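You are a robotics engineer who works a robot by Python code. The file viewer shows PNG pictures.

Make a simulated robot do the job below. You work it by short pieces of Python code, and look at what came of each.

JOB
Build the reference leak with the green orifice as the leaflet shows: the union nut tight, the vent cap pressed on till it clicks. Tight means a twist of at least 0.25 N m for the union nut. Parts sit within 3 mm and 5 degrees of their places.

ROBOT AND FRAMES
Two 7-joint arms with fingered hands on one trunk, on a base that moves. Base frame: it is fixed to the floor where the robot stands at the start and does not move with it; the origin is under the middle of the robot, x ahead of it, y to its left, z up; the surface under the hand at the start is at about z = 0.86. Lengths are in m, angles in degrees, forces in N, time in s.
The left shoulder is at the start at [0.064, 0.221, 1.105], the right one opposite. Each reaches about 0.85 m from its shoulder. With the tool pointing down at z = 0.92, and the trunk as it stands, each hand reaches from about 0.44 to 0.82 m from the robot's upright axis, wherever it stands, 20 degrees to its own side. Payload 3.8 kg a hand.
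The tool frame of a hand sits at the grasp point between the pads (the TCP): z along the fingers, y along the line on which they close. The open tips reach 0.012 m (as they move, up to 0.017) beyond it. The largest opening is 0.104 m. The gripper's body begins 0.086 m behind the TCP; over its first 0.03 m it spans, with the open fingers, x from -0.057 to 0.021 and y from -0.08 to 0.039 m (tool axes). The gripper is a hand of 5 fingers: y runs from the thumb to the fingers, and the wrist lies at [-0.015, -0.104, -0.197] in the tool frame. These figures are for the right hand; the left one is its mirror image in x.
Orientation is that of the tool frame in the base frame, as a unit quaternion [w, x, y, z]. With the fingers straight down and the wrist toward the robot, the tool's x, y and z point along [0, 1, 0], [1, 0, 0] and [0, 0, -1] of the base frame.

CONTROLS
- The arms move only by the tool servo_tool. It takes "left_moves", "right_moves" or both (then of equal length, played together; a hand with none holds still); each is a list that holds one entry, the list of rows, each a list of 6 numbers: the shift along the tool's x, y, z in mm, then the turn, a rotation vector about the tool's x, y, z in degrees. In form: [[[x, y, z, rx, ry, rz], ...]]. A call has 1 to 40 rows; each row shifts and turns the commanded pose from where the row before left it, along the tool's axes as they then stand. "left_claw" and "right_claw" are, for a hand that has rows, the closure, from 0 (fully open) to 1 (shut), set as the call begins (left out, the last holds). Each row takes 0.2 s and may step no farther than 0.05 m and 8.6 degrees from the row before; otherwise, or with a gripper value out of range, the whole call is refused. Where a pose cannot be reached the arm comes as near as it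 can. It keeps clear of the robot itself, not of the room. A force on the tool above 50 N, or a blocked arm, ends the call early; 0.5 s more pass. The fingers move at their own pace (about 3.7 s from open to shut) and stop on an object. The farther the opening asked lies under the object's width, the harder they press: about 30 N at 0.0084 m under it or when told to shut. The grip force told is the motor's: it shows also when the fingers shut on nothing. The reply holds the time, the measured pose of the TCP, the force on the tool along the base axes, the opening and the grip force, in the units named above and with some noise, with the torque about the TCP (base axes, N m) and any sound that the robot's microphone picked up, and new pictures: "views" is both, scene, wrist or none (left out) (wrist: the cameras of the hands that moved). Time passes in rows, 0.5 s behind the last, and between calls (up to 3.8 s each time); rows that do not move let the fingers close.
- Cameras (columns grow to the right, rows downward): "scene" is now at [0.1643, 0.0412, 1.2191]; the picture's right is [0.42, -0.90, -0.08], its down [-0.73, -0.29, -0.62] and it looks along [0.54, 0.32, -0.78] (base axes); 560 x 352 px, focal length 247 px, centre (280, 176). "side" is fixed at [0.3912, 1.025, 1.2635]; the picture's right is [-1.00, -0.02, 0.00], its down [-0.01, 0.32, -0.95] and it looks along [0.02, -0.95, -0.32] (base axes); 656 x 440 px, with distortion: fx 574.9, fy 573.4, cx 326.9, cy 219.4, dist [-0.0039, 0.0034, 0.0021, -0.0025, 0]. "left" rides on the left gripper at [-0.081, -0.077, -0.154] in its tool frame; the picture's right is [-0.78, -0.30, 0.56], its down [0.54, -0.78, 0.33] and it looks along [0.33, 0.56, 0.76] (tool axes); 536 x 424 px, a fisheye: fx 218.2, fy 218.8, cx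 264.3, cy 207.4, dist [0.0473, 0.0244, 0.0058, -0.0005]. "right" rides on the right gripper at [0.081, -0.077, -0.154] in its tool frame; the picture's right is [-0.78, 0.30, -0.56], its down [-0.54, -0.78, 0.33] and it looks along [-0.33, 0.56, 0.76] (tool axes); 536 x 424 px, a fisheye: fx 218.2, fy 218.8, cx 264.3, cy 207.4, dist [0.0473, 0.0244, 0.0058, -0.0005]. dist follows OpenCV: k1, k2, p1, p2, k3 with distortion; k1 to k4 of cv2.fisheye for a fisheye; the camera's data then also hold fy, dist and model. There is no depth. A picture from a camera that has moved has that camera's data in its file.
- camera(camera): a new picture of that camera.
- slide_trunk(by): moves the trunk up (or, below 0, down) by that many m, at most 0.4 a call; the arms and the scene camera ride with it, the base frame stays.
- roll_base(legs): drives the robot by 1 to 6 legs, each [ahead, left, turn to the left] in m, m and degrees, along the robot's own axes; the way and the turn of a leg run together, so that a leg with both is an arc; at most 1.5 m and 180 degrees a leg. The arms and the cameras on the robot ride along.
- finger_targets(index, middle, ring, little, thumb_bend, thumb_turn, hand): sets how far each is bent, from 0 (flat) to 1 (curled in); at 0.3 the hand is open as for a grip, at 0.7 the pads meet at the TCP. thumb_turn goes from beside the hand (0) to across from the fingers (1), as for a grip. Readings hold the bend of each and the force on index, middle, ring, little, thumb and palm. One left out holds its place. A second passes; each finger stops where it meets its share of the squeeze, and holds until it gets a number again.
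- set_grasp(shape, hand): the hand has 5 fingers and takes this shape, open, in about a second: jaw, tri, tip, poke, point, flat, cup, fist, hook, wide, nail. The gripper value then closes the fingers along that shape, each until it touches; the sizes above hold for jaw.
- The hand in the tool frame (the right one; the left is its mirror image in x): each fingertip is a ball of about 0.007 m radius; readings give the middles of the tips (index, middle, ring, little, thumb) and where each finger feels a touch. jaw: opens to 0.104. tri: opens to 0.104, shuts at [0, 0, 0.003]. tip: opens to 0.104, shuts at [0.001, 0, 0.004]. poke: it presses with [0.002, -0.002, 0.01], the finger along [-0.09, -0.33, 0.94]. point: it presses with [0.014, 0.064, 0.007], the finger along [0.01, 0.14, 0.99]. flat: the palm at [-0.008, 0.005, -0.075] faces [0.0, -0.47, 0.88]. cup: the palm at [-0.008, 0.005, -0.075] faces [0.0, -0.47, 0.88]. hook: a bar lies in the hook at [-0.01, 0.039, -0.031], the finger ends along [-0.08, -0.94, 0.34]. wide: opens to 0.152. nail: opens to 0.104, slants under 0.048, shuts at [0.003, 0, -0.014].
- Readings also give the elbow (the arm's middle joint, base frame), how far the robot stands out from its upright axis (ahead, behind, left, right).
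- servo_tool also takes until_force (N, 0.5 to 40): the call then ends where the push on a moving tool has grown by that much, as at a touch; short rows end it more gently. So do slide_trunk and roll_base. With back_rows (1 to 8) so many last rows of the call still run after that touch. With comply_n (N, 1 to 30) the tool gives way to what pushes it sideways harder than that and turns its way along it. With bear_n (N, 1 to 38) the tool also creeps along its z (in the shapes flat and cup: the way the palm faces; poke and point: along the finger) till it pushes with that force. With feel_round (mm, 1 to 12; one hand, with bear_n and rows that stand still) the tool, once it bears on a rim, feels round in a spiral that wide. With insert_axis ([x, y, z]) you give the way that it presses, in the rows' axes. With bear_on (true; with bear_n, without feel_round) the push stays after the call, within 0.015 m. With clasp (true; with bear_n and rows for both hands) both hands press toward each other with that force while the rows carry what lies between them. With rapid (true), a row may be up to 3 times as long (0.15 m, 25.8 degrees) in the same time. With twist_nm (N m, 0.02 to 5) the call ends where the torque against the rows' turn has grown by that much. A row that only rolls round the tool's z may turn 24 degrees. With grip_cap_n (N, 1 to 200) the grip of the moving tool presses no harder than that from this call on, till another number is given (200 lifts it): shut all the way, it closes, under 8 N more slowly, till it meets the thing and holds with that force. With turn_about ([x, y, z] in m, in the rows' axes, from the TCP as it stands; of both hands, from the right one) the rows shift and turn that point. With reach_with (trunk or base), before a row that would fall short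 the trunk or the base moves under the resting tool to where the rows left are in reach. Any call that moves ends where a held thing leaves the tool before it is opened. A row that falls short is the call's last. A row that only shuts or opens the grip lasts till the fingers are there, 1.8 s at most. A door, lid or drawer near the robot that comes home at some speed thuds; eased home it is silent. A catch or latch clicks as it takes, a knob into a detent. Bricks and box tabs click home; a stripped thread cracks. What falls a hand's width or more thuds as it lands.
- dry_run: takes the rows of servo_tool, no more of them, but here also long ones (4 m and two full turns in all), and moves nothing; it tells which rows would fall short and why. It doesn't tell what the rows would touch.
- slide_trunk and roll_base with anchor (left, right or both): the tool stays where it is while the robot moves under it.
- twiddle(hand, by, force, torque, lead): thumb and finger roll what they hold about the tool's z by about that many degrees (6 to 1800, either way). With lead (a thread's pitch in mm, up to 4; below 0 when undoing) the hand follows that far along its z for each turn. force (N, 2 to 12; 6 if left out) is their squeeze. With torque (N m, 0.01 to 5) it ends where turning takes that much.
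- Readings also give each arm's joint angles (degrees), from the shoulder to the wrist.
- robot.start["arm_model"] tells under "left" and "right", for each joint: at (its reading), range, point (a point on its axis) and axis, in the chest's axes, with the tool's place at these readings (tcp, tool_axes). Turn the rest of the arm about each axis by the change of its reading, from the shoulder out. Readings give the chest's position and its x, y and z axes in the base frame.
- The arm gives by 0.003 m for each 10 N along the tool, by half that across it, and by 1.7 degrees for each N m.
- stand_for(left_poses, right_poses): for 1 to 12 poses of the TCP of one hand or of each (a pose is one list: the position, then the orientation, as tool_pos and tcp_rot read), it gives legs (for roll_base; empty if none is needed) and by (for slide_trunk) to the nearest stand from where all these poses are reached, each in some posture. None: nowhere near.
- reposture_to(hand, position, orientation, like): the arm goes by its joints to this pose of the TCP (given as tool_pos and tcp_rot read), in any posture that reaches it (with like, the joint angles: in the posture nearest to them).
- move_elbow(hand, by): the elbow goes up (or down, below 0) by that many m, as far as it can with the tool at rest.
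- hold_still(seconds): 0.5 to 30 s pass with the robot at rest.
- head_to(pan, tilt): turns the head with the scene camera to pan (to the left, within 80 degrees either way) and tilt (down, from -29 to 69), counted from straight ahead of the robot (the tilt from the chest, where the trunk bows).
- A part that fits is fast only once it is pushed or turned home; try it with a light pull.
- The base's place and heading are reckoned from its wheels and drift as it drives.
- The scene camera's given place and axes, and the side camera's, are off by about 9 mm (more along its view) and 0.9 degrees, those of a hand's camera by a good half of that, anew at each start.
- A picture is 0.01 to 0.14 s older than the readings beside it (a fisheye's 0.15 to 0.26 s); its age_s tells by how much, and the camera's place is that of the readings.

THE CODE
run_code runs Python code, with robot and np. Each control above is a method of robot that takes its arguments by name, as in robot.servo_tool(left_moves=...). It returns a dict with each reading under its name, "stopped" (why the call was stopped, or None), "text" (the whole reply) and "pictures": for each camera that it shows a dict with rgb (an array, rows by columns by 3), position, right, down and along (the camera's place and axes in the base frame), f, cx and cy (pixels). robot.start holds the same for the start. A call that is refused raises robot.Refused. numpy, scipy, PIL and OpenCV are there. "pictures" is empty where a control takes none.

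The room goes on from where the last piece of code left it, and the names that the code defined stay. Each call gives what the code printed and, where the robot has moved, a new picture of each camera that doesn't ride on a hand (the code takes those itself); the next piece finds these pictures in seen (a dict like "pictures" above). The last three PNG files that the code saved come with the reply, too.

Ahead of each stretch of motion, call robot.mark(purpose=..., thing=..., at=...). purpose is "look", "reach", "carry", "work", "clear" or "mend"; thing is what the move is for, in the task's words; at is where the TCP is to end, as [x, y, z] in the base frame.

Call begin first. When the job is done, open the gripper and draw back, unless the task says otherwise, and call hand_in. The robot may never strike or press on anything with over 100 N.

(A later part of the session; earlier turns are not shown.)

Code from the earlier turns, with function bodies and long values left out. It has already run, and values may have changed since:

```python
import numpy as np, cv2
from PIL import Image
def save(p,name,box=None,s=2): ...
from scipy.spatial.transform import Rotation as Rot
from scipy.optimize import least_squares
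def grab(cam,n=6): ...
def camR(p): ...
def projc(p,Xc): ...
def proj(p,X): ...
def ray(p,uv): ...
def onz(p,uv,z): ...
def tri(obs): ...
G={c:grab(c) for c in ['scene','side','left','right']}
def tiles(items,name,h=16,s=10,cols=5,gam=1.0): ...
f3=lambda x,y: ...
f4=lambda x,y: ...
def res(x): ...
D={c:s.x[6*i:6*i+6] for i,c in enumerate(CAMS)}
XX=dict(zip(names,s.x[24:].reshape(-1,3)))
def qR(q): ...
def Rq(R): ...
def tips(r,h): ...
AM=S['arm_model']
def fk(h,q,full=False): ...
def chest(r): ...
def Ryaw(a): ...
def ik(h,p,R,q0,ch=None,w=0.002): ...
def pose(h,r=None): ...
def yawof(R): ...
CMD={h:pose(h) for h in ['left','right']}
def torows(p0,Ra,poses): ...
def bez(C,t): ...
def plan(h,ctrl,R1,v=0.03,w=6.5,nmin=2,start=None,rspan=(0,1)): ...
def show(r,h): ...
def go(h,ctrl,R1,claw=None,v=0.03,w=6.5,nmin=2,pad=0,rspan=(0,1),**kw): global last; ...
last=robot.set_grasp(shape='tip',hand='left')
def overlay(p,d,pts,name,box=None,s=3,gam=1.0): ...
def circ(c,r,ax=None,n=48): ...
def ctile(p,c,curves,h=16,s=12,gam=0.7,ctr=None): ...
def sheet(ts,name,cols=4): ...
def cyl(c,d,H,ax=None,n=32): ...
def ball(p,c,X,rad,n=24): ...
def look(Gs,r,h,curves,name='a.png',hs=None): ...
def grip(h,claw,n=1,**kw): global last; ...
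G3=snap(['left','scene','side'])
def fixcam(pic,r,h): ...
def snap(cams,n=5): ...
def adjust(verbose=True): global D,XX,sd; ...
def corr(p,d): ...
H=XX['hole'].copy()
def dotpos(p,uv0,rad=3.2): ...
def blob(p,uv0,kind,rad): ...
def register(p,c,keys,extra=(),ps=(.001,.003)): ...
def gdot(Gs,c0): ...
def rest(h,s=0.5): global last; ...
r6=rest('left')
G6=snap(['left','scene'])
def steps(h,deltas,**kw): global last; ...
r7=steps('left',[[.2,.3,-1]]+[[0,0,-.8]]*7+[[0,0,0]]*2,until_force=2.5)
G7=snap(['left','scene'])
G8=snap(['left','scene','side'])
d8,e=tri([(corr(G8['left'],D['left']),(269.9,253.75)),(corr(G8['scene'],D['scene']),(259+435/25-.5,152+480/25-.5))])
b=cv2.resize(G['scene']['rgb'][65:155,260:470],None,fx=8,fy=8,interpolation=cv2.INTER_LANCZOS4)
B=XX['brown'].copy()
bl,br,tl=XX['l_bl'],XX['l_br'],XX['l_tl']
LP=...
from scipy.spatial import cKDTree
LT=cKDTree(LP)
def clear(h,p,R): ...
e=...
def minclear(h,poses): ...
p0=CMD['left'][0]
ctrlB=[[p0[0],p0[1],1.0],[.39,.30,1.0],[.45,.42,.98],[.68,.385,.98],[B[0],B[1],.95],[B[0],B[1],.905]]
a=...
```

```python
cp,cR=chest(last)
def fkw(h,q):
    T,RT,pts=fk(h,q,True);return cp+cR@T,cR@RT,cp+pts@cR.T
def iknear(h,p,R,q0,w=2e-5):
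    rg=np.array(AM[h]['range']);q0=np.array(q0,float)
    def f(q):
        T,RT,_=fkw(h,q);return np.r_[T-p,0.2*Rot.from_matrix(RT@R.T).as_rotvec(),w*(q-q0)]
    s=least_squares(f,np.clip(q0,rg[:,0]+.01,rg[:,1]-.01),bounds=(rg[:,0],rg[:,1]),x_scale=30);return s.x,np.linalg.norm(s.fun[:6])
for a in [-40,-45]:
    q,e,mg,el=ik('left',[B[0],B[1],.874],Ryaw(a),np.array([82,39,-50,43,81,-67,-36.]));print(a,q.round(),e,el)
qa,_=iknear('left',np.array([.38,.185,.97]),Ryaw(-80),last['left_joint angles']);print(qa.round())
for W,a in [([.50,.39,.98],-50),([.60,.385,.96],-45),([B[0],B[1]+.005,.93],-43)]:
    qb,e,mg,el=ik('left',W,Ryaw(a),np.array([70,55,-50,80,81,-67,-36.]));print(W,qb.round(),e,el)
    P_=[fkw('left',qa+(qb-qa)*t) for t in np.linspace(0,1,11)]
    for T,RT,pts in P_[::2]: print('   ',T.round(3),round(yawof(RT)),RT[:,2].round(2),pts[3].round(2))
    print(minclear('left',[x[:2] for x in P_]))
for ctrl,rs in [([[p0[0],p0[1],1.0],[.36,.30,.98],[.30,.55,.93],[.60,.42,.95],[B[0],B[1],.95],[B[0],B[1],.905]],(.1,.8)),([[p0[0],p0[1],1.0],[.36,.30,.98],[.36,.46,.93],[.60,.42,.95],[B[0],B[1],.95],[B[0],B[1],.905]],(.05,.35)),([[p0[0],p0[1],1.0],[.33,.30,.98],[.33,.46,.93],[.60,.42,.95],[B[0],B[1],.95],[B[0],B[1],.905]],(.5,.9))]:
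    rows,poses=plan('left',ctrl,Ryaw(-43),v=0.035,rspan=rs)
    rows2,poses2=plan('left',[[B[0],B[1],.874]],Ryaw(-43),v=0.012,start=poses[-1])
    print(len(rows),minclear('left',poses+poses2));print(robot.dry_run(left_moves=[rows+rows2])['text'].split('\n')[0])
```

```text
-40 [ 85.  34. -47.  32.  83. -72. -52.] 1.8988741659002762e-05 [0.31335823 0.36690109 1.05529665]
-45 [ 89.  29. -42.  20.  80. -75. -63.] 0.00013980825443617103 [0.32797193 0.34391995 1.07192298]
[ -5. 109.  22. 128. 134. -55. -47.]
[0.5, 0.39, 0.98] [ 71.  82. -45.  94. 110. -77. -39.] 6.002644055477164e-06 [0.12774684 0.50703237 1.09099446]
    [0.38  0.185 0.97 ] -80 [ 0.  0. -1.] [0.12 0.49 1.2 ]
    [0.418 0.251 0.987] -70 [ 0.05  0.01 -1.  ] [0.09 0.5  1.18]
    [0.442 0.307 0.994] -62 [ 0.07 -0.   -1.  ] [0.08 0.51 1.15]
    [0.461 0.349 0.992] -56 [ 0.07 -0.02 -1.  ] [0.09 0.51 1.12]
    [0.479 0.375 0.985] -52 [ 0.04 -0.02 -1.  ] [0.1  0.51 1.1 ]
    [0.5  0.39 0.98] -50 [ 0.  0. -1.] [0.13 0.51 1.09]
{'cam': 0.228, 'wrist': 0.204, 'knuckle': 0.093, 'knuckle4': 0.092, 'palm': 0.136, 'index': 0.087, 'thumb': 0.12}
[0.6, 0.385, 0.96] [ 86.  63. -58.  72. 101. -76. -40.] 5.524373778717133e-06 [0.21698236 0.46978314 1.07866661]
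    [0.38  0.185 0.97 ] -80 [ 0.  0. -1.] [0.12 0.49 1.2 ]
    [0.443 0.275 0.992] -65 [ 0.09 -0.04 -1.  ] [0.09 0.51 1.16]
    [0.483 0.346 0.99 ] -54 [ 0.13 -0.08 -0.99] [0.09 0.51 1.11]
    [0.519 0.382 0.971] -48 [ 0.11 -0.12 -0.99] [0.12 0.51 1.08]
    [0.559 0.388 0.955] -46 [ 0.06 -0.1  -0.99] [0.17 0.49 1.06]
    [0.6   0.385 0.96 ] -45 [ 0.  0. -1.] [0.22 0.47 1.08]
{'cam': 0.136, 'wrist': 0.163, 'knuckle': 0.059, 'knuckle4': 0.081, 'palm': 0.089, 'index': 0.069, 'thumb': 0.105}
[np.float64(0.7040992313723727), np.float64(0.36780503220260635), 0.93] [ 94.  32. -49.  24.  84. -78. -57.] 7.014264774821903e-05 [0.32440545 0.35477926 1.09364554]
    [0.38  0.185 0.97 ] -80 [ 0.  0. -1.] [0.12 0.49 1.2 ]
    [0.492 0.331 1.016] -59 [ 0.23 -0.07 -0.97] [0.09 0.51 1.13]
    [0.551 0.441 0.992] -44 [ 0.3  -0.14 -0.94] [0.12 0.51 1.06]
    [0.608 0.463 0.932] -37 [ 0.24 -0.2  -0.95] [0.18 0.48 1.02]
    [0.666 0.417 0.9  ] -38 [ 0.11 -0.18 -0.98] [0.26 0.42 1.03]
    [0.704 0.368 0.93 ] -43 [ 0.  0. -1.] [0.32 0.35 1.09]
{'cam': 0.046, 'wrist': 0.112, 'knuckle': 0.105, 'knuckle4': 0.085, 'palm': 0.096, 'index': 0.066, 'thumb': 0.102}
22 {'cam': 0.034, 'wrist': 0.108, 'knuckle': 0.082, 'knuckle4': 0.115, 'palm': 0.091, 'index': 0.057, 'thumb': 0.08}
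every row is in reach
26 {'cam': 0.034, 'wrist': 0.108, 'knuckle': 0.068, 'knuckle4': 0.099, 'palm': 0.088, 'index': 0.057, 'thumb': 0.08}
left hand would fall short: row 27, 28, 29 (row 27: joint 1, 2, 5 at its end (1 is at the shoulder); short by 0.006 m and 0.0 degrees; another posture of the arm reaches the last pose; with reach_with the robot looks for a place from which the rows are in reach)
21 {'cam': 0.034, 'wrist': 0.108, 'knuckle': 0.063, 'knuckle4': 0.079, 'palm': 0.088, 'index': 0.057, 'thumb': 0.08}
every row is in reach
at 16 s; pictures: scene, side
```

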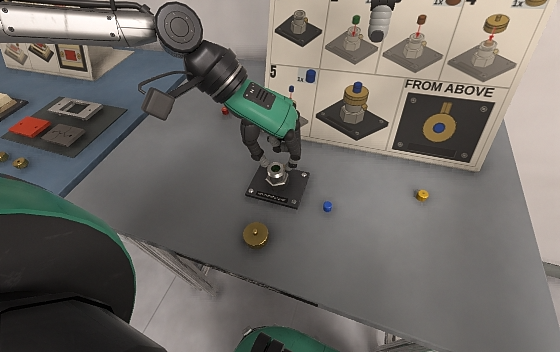

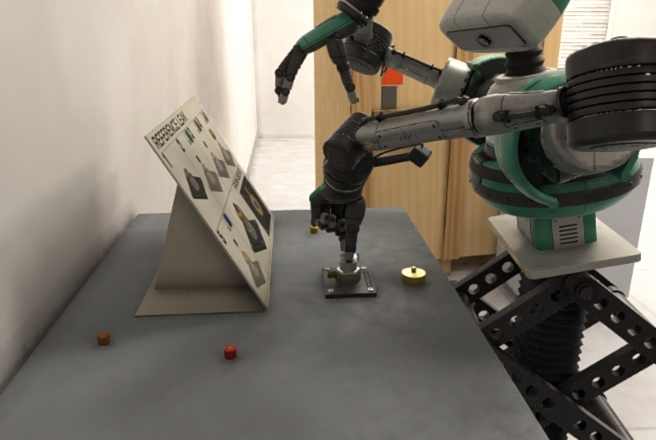

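```python
ctrl=[[p0[0],p0[1],1.0],[.33,.30,.98],[.33,.46,.93],[.60,.42,.95],[B[0],B[1],.95],[B[0],B[1],.908]]
rows,poses=plan('left',ctrl,Ryaw(-42),v=0.035,rspan=(.45,.85))
rows2,poses2=plan('left',[[B[0],B[1],.874]],Ryaw(-42),v=0.012,start=poses[-1])
d=robot.dry_run(left_moves=[rows+rows2])['text'];print(d,minclear('left',poses+poses2));print([p.round(3).tolist() for p,_ in poses[:6]])
if d.startswith('every'):
    robot.mark(purpose='reach',thing='brown filter',at=[float(B[0]),float(B[1]),0.874])
    r9=go('left',ctrl,Ryaw(-42),v=0.035,rspan=(.45,.85),pad=2)
    G9=snap(['left','side'])
    look(G9,r9,'left',cyl(B,.015,.0125))
    overlay(G9['left'],D['left'],list(XX.values()),'b.png',s=2);
```

```text
every row is in reach
left fingertips at the last pose, as now bent (base frame): [[0.72, 0.35, 0.87], [0.707, 0.373, 0.921], [0.716, 0.387, 0.93], [0.722, 0.397, 0.936], [0.688, 0.379, 0.871]] {'cam': 0.032, 'wrist': 0.107, 'knuckle': 0.064, 'knuckle4': 0.083, 'palm': 0.087, 'index': 0.058, 'thumb': 0.079}
[[0.379, 0.176, 0.924], [0.379, 0.178, 0.934], [0.376, 0.185, 0.948], [0.372, 0.203, 0.96], [0.367, 0.231, 0.967], [0.367, 0.265, 0.969]]
t 21.1 stopped None | pos [0.7024 0.3636 0.9081] yaw -42.0 z-axis [ 0.002 -0.004 -1.   ] 
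 F [0.2, -0.4, 0.4] T [0.01, 0.0, 0.0] w 0.0285 gf 0.1 ff [0.0, 0.0, 0.0, 0.0, 0.0, 0.0] 
 tips [[-0.0005, 0.0207, 0.0038], [0.0084, -0.0032, -0.0471], [0.0254, -0.0074, -0.056], [0.0357, -0.0086, -0.0621], [0.0001, -0.0214, 0.0023]] bend [0.59, 0.93, 0.95, 0.96, 0.59, 1.0] 
 q [-67.1, 146.5, 45.3, 30.4, 161.5, -60.7, -63.6] chest [0.0251, 0.0003, 1.1131] base [0.0017, 0.0, -0.1]
 extra {'left_mean force': [-0.03, -0.07, -0.45], 'right_mean force': [-0.12, 0.15, 0.15], "left joints allow a turn about the tool's z of": [0.0, -40.0]}
at 21 s; pictures: scene, side, a.png, b.png
```

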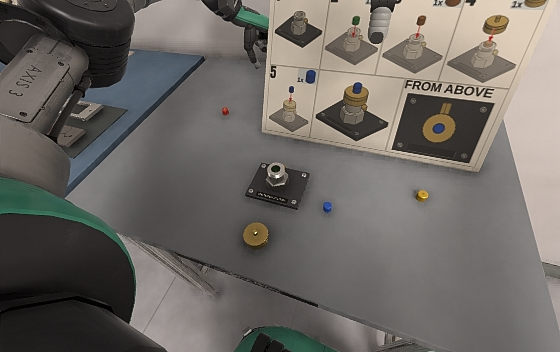

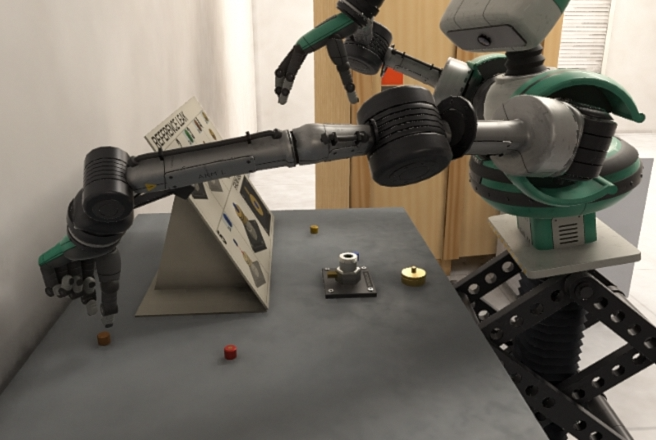

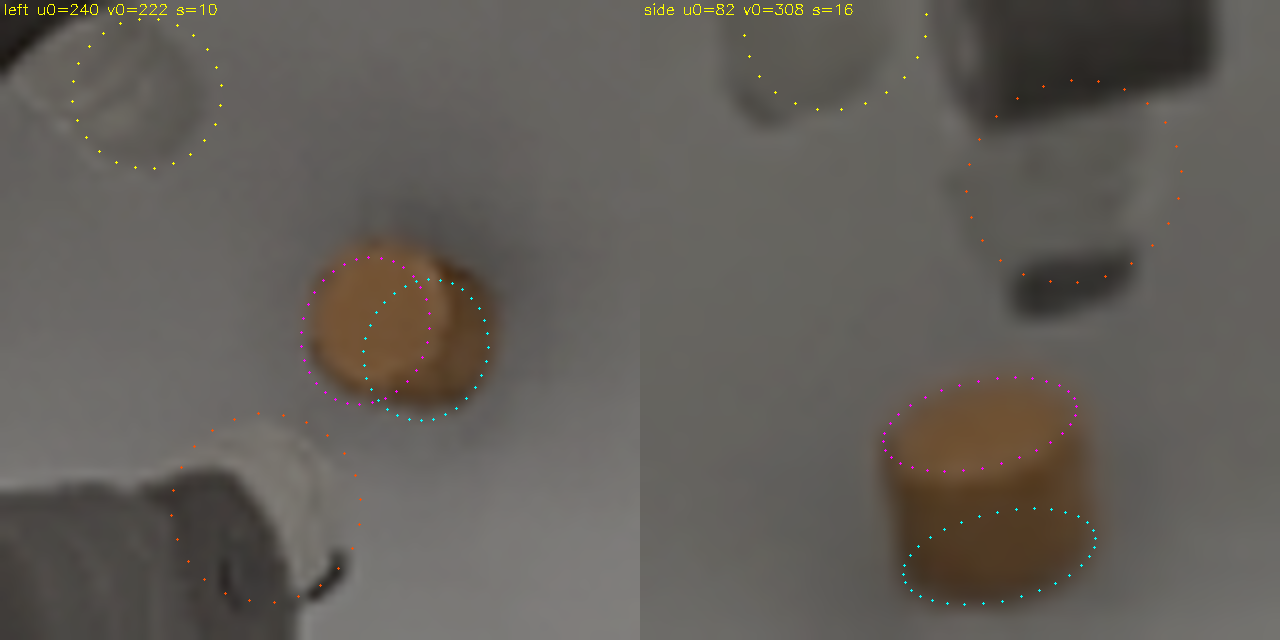

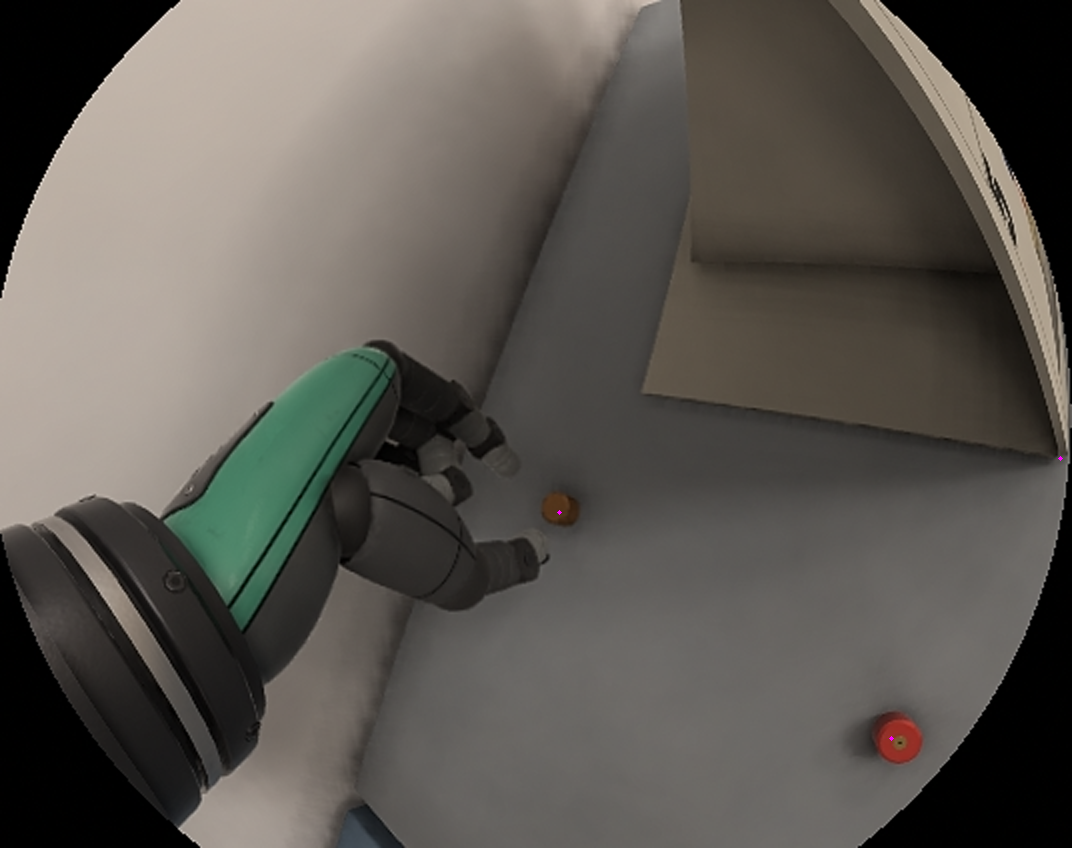

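```python
q9=corr(G9['left'],D['left'])
b=blob(G9['left'],(279.6,253.9),'brown',9);print(b)
Bh=onz(q9,(279.6,253.9),.8683);print(Bh,B)
cp,cR=chest(last)
T,RT,_=fkw('left',last['left_joint angles']);off=pose('left')[0]-T;print(off)
for a in [-42,-39,-37,-35]:
    q,e=iknear('left',np.array([Bh[0],Bh[1],.8745])-off,Ryaw(a),last['left_joint angles']);print(a,q.round(1),round(e,4),clear('left',np.array([Bh[0],Bh[1],.8745]),Ryaw(a))['cam'])
# where the green one sat in the tool frame
for Gs,rr_,dz in [(G6,r6,None),(G7,r7,None)]:
    p,R=pose('left',rr_);q=dict(Gs['left']);q.pop('E',None);q=corr(q,D['left']);print(R.T@(q['position']+ray(q,(258.3,250.5))*.190-p))
```

```text
(array([279.67600536, 254.00941019]), np.float64(1.0179148452207984))
[0.70425115 0.36102884 0.8683    ] [0.70409923 0.36280503 0.8683154 ]
[-0.00105718 -0.00066469 -0.00040093]
-42 [-66.  144.7  40.8  38.5 164.  -52.6 -64.4] 0.0075 0.031
-39 [-66.  144.9  40.2  38.4 164.  -51.6 -61.7] 0.0038 0.024
-37 [-66.  145.2  39.8  38.3 164.  -50.9 -59.8] 0.0013 0.02
-35 [-66.  144.4  41.3  39.4 161.1 -49.7 -56.8] 0.0 0.016
[-0.00165206 -0.00204617 -0.00210323]
[-0.00165206 -0.00204617 -0.00210323]
at 21 s; pictures: none, as the robot has not moved
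```

```python
Rb=Ryaw(-38);tg=np.array([Bh[0],Bh[1],.8743])-Rb@np.array([-.001,-.001,0]);print(tg)
r10=go('left',[[tg[0],tg[1],.895],tg],Rb,v=0.009,pad=2,rspan=(0,.7))
G10=snap(['left','side'])
q=corr(G10['left'],D['left']);b=blob(G10['left'],proj(q,Bh)[0],'brown',10);print(b)
look(G10,r10,'left',cyl(Bh,.015,.0125))
if b:
    X=onz(q,b[0],.8683);p,R=pose('left');print(X,R.T@(X-p))
```

```text
[0.70565482 0.36120119 0.8743    ]
t 22.7 stopped None | pos [0.7055 0.3611 0.8749] yaw -37.8 z-axis [ 0.007 -0.001 -1.   ] 
 F [0.4, 0.2, 0.5] T [0.02, 0.07, 0.03] w 0.0285 gf 0.0 ff [0.0, 0.0, 0.1, 0.0, 0.0, 0.0] 
 tips [[-0.0005, 0.0207, 0.0038], [0.0084, -0.0032, -0.0471], [0.0254, -0.0074, -0.056], [0.0357, -0.0086, -0.0621], [0.0001, -0.0214, 0.0023]] bend [0.59, 0.93, 0.95, 0.96, 0.59, 1.0] 
 q [-67.2, 144.7, 43.0, 37.3, 161.6, -52.1, -60.4] chest [0.0251, 0.0004, 1.1131] base [0.0017, 0.0, -0.1]
 extra {'left_mean force': [0.23, 0.15, -0.1], 'right_mean force': [-0.02, -0.22, -0.12], "left joints allow a turn about the tool's z of": [0.0, -30.0]}
(array([261.21565078, 251.80525052]), np.float64(1.1111667610199158))
[0.70577998 0.36194348 0.8683    ] [ 0.00081418 -0.00033677  0.00660103]
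at 23 s; pictures: scene, side, a.png
```

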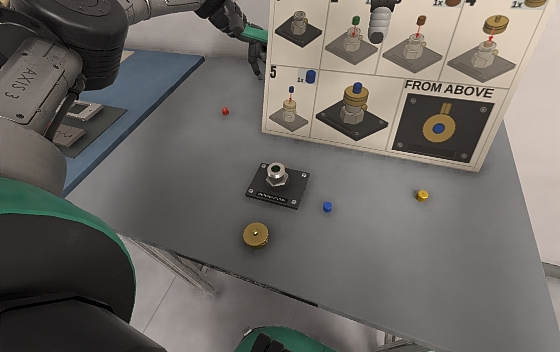

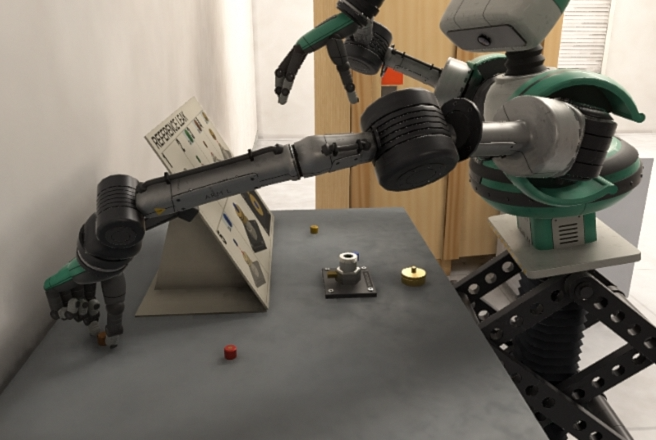

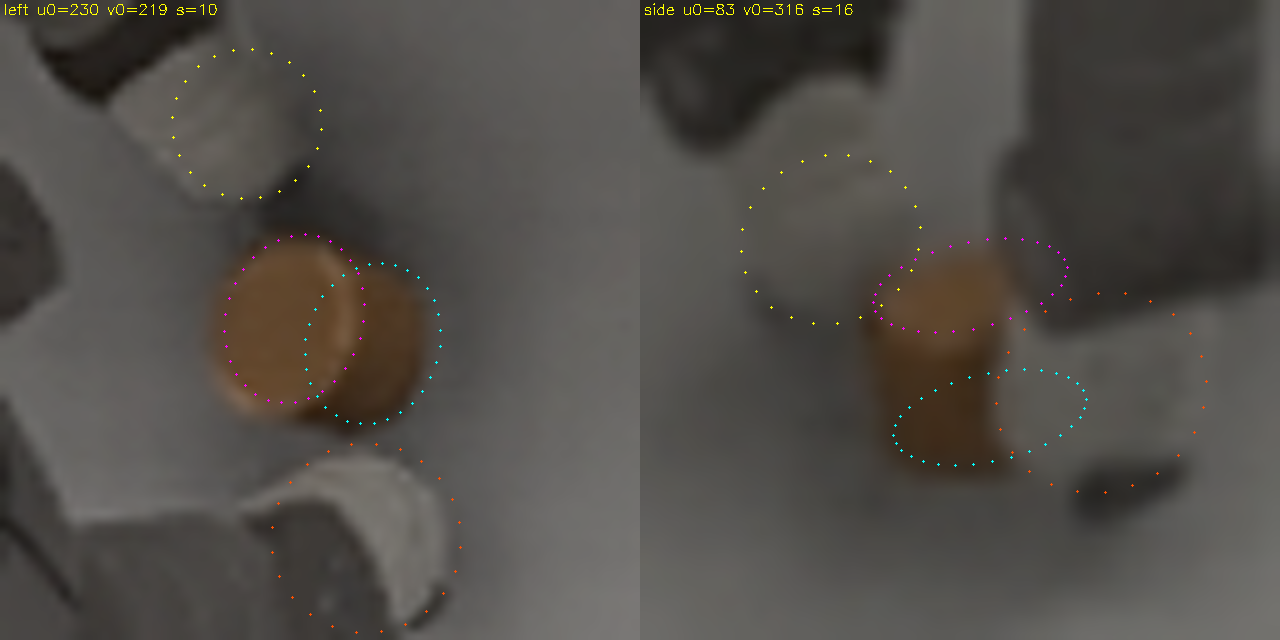

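```python
r11=grip('left',1.0,grip_cap_n=8)
G11=snap(['left','side'])
look(G11,r11,'left',cyl(X,.015,.0125))
p0=CMD['left'][0]
Hc=np.array([.3793,.1770,.934])
ctrlH=[[p0[0],p0[1],.97],[.66,.39,.98],[.50,.42,.98],[.39,.32,.99],[Hc[0],Hc[1],1.0],Hc]
rows,poses=plan('left',ctrlH,Ryaw(-80),v=0.032,rspan=(.05,.9))
print(len(rows),minclear('left',poses),robot.dry_run(left_moves=[rows])['text']);print([p.round(3).tolist() for p,_ in poses])
```

```text
t 24.3 stopped None | pos [0.7055 0.3612 0.875 ] yaw -37.8 z-axis [ 0.007 -0.001 -1.   ] 
 F [-0.2, -0.9, -0.9] T [0.02, -0.03, -0.01] w 0.0143 gf 8.1 ff [6.9, 0.1, 0.0, 0.0, 6.9, 0.0] 
 tips [[-0.0008, 0.0097, 0.0037], [0.0087, -0.0029, -0.0531], [0.0243, -0.0068, -0.0606], [0.036, -0.0085, -0.0671], [0.0001, -0.0136, 0.0021]] bend [0.67, 0.97, 0.99, 1.0, 0.64, 1.0] 
 q [-67.2, 144.7, 43.1, 37.2, 161.6, -52.1, -60.4] chest [0.0251, 0.0004, 1.1131] base [0.0017, 0.0, -0.1]
 extra {'left_mean force': [-0.01, -0.01, 0.06], 'left_touch': [[-0.0019, 0.0077, 0.0047], None, None, None, [-0.001, -0.009, 0.0023]], 'right_mean force': [0.07, 0.0, 0.16], "left joints allow a turn about the tool's z of": [0.0, -30.0]}
22 {'cam': 0.022, 'wrist': 0.102, 'knuckle': 0.043, 'knuckle4': 0.054, 'palm': 0.079, 'index': 0.053, 'thumb': 0.077} every row is in reach
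left fingertips at the last pose, as now bent (base frame): [[0.381, 0.167, 0.93], [0.388, 0.183, 0.987], [0.403, 0.189, 0.995], [0.414, 0.192, 1.001], [0.377, 0.192, 0.932]]
[[0.706, 0.361, 0.877], [0.705, 0.361, 0.885], [0.704, 0.362, 0.899], [0.699, 0.364, 0.918], [0.685, 0.369, 0.938], [0.661, 0.374, 0.955], [0.632, 0.377, 0.965], [0.602, 0.376, 0.971], [0.572, 0.372, 0.976], [0.543, 0.365, 0.979], [0.514, 0.354, 0.981], [0.487, 0.339, 0.983], [0.463, 0.321, 0.984], [0.44, 0.3, 0.984], [0.421, 0.277, 0.983], [0.405, 0.251, 0.981], [0.392, 0.224, 0.976], [0.384, 0.202, 0.967], [0.381, 0.186, 0.957], [0.379, 0.179, 0.945], [0.379, 0.177, 0.937], [0.379, 0.177, 0.934]]
at 24 s; pictures: scene, side, a.png
```

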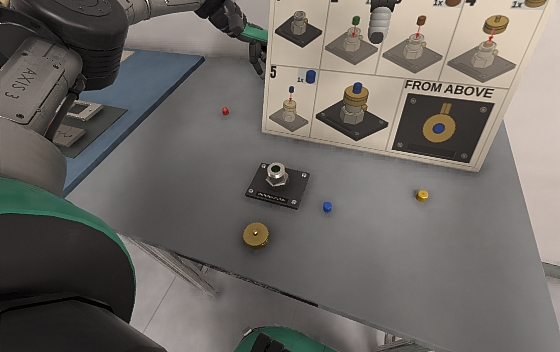

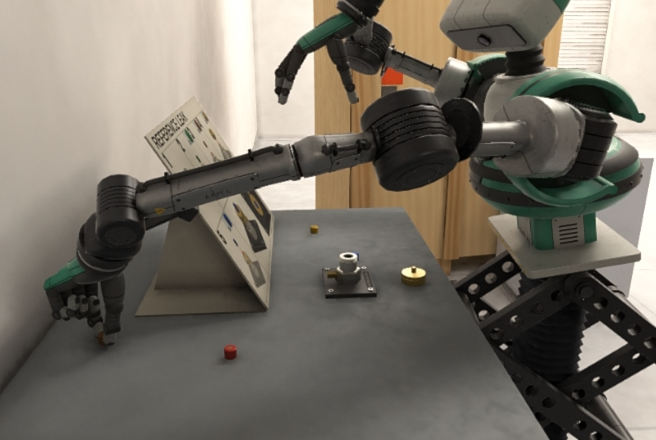

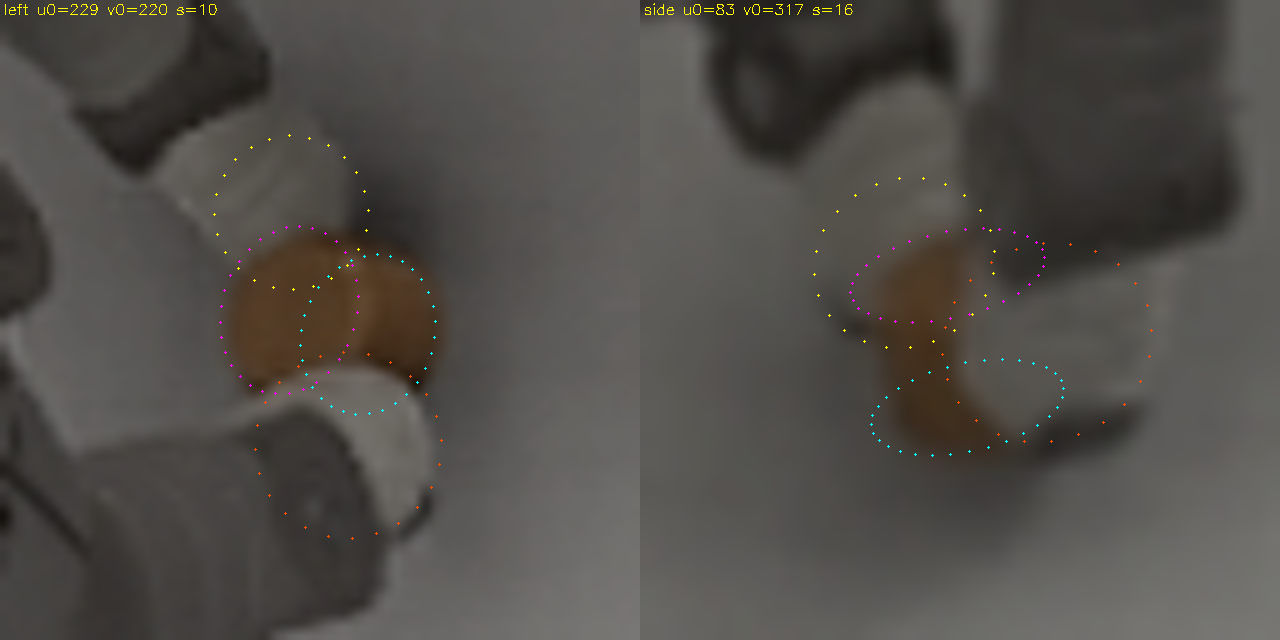

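```python
def chroma(p,kind):
    t=p['rgb'].astype(np.float32);sm=t.sum(2)+10
    return {'brown':(t[...,0]-t[...,2])/sm,'blue':(t[...,2]-t[...,0])/sm,'green':(2*t[...,1]-t[...,0]-t[...,2])/sm}[kind]
def stretch(p,box,s):
    t=p['rgb'][box[1]:box[3],box[0]:box[2]].astype(np.float32);lo,hi=np.percentile(t,.5),np.percentile(t,99.5)
    return cv2.resize(np.clip((t-lo)/(hi-lo),0,1)**.7*255,None,fx=s,fy=s,interpolation=cv2.INTER_CUBIC).clip(0,255).astype(np.uint8)
G11=snap(['left','side'],12)
bx=(243,232,283,272)
sheet([stretch(G10['left'],bx,16),stretch(G11['left'],bx,16),stretch(G6['left'],bx,16)]+[np.repeat((cv2.resize(chroma(g_['left'],k)[bx[1]:bx[3],bx[0]:bx[2]],None,fx=16,fy=16,interpolation=cv2.INTER_CUBIC)*500).clip(0,255).astype(np.uint8)[...,None],3,2) for g_,k in [(G10,'brown'),(G11,'brown'),(G6,'green')]],'a.png',3)
```

```text
at 24 s; pictures: a.png
```

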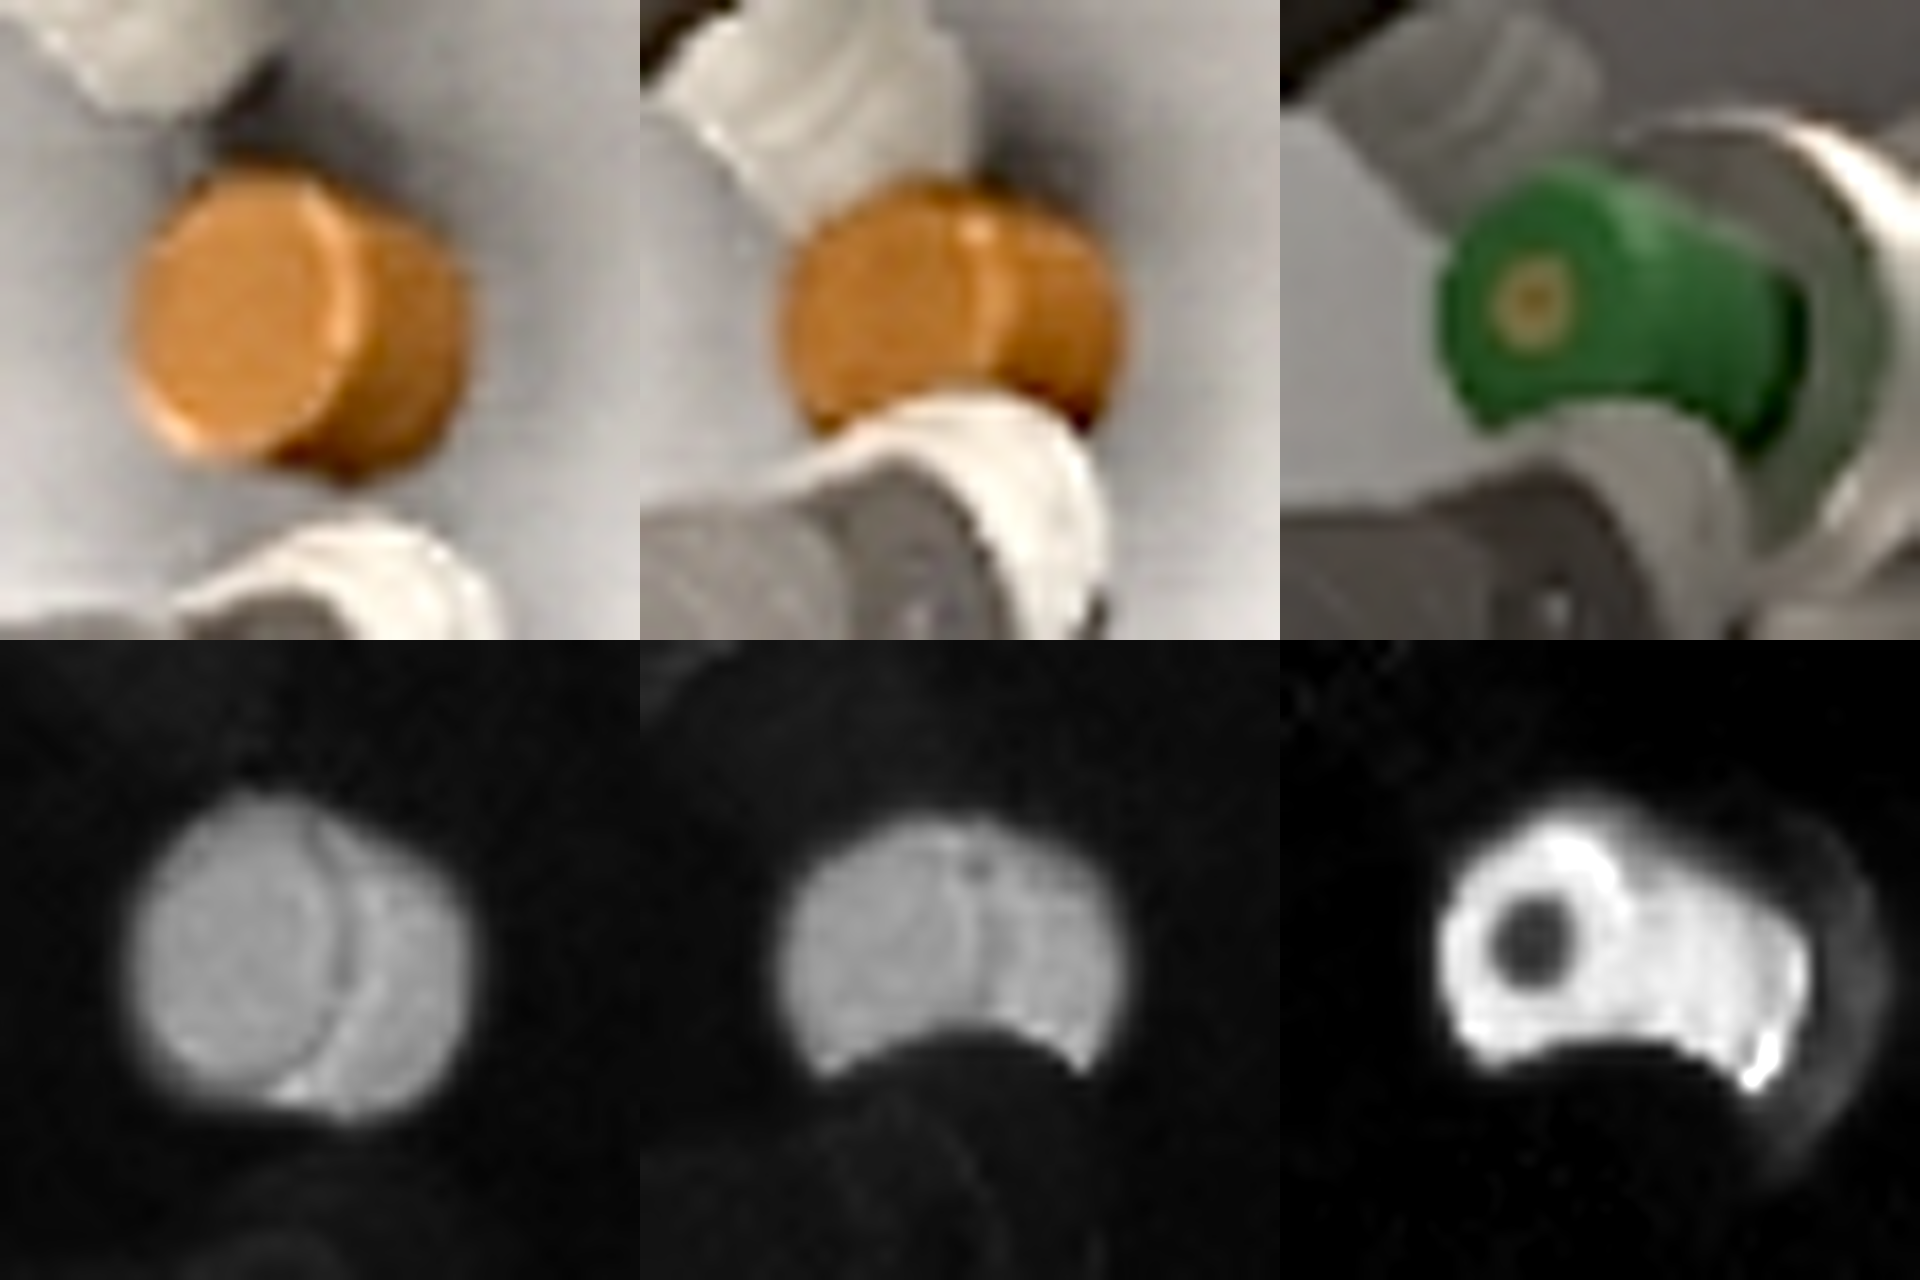

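```python
robot.mark(purpose='mend',thing='brown filter',at=[0.707,0.3612,0.874])
r12=grip('left',0.80,n=2)
G12=snap(['left','side'])
q=corr(G12['left'],D['left']);b=blob(G12['left'],proj(q,X)[0],'brown',10);print(b)
X=onz(q,b[0],.8683);p,R=pose('left');print(X,R.T@(X-p))
sheet([stretch(G10['left'],bx,16),stretch(G12['left'],bx,16),stretch(G3['left'],bx,16)],'a.png',3)
```

```text
t 26.0 stopped None | pos [0.7055 0.3612 0.875 ] yaw -37.8 z-axis [ 0.007 -0.001 -1.   ] 
 F [-0.3, -0.1, -0.2] T [-0.01, -0.02, -0.01] w 0.0212 gf 0.2 ff [0.0, 0.0, 0.1, 0.1, 0.1, 0.0] 
 tips [[0.0002, 0.0165, 0.0037], [0.0076, -0.0045, -0.0478], [0.025, -0.007, -0.0574], [0.0365, -0.0077, -0.0624], [-0.0004, -0.0172, 0.003]] bend [0.62, 0.93, 0.96, 0.97, 0.62, 1.0] 
 q [-67.2, 144.7, 43.1, 37.2, 161.6, -52.1, -60.4] chest [0.0251, 0.0004, 1.1131] base [0.0017, 0.0, -0.1]
 extra {'left_mean force': [-0.11, 0.01, -0.1], 'right_mean force': [0.17, -0.08, 0.1], "left joints allow a turn about the tool's z of": [0.0, -30.0]}
(array([261.98950837, 251.9201239 ]), np.float64(1.04432168492132))
[0.70502143 0.36178693 0.8683    ] [ 0.00014624 -0.0007796   0.00669585]
at 26 s; pictures: scene, side, a.png
```

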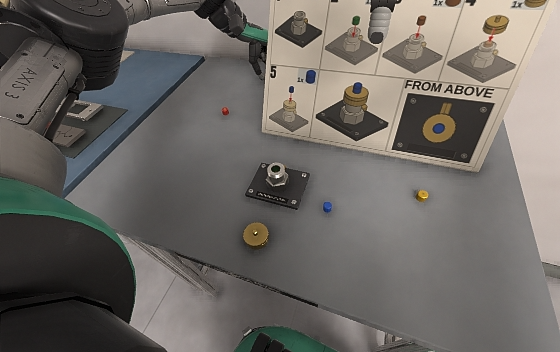

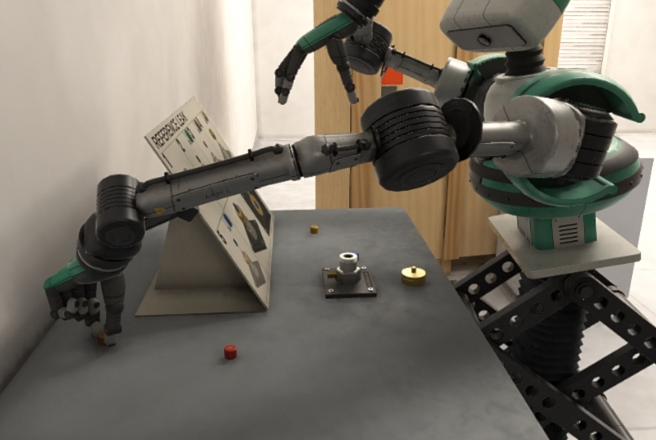

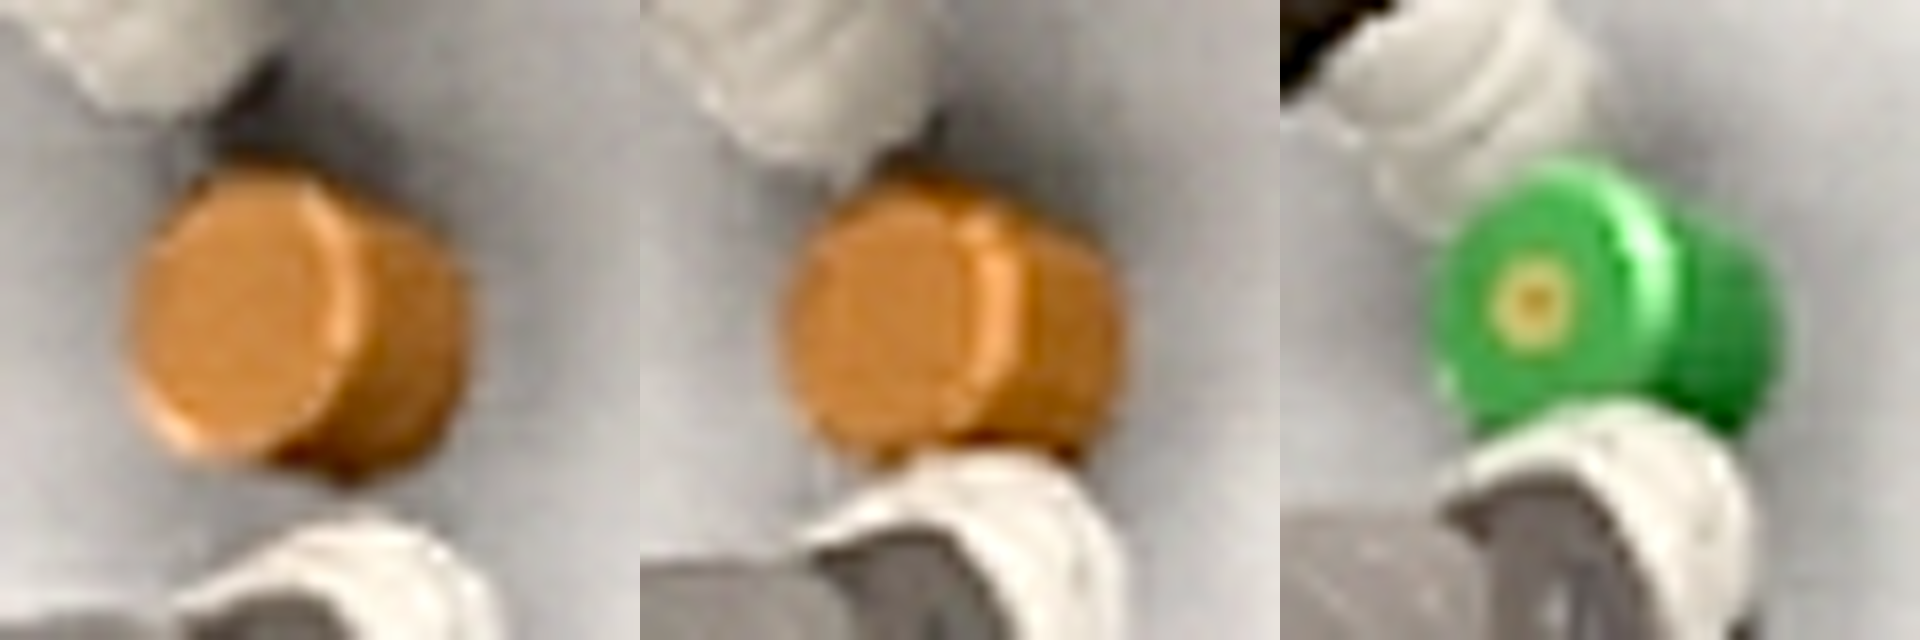

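```python
dv=CMD['left'][1]@np.array([.8,.8,1.2])
r13=steps('left',[dv/2,dv/2,[0,0,0]])
r13=grip('left',1.0,grip_cap_n=7)
G13=snap(['left','side'])
sheet([stretch(G12['left'],bx,16),stretch(G13['left'],bx,16),stretch(G3['left'],bx,16)],'a.png',3)
```

```text
t 26.9 stopped None | pos [0.7026 0.3602 0.8737] yaw -37.8 z-axis [ 0.007 -0.001 -1.   ] 
 F [-0.2, -0.1, -0.1] T [0.02, -0.01, 0.0] w 0.0213 gf 0.1 ff [0.0, 0.0, 0.0, 0.0, 0.0, 0.1] 
 tips [[0.0002, 0.0165, 0.0037], [0.0076, -0.0045, -0.0478], [0.0252, -0.0068, -0.0553], [0.0362, -0.0081, -0.0617], [-0.0004, -0.0172, 0.003]] bend [0.62, 0.93, 0.95, 0.96, 0.61, 1.0] 
 q [-67.2, 144.6, 43.0, 37.6, 161.5, -51.8, -60.3] chest [0.0251, 0.0004, 1.1131] base [0.0017, 0.0, -0.1]
 extra {"left joints allow a turn about the tool's z of": [0.0, -30.0]}
t 28.2 stopped None | pos [0.7027 0.3605 0.8736] yaw -37.8 z-axis [ 0.006  0.001 -1.   ] 
 F [0.1, -0.2, -0.8] T [-0.03, 0.02, 0.01] w 0.0135 gf 7.4 ff [5.3, 0.1, 0.0, 0.0, 5.2, 0.1] 
 tips [[-0.0014, 0.0124, 0.0032], [0.0076, -0.0026, -0.0531], [0.0255, -0.0064, -0.0615], [0.0353, -0.0069, -0.0673], [-0.0004, -0.014, 0.0022]] bend [0.66, 0.97, 0.99, 1.0, 0.64, 1.0] 
 q [-67.3, 144.6, 43.1, 37.4, 161.6, -51.9, -60.4] chest [0.025, 0.0004, 1.1131] base [0.0017, 0.0, -0.1]
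 extra {'left_mean force': [0.02, -0.19, 0.07], 'left_touch': [[-0.0003, 0.0075, 0.0043], None, None, None, [-0.0013, -0.0091, 0.0031]], 'right_mean force': [0.18, -0.13, -0.08], "left joints allow a turn about the tool's z of": [0.0, -30.0]}
at 28 s; pictures: scene, side, a.png
```

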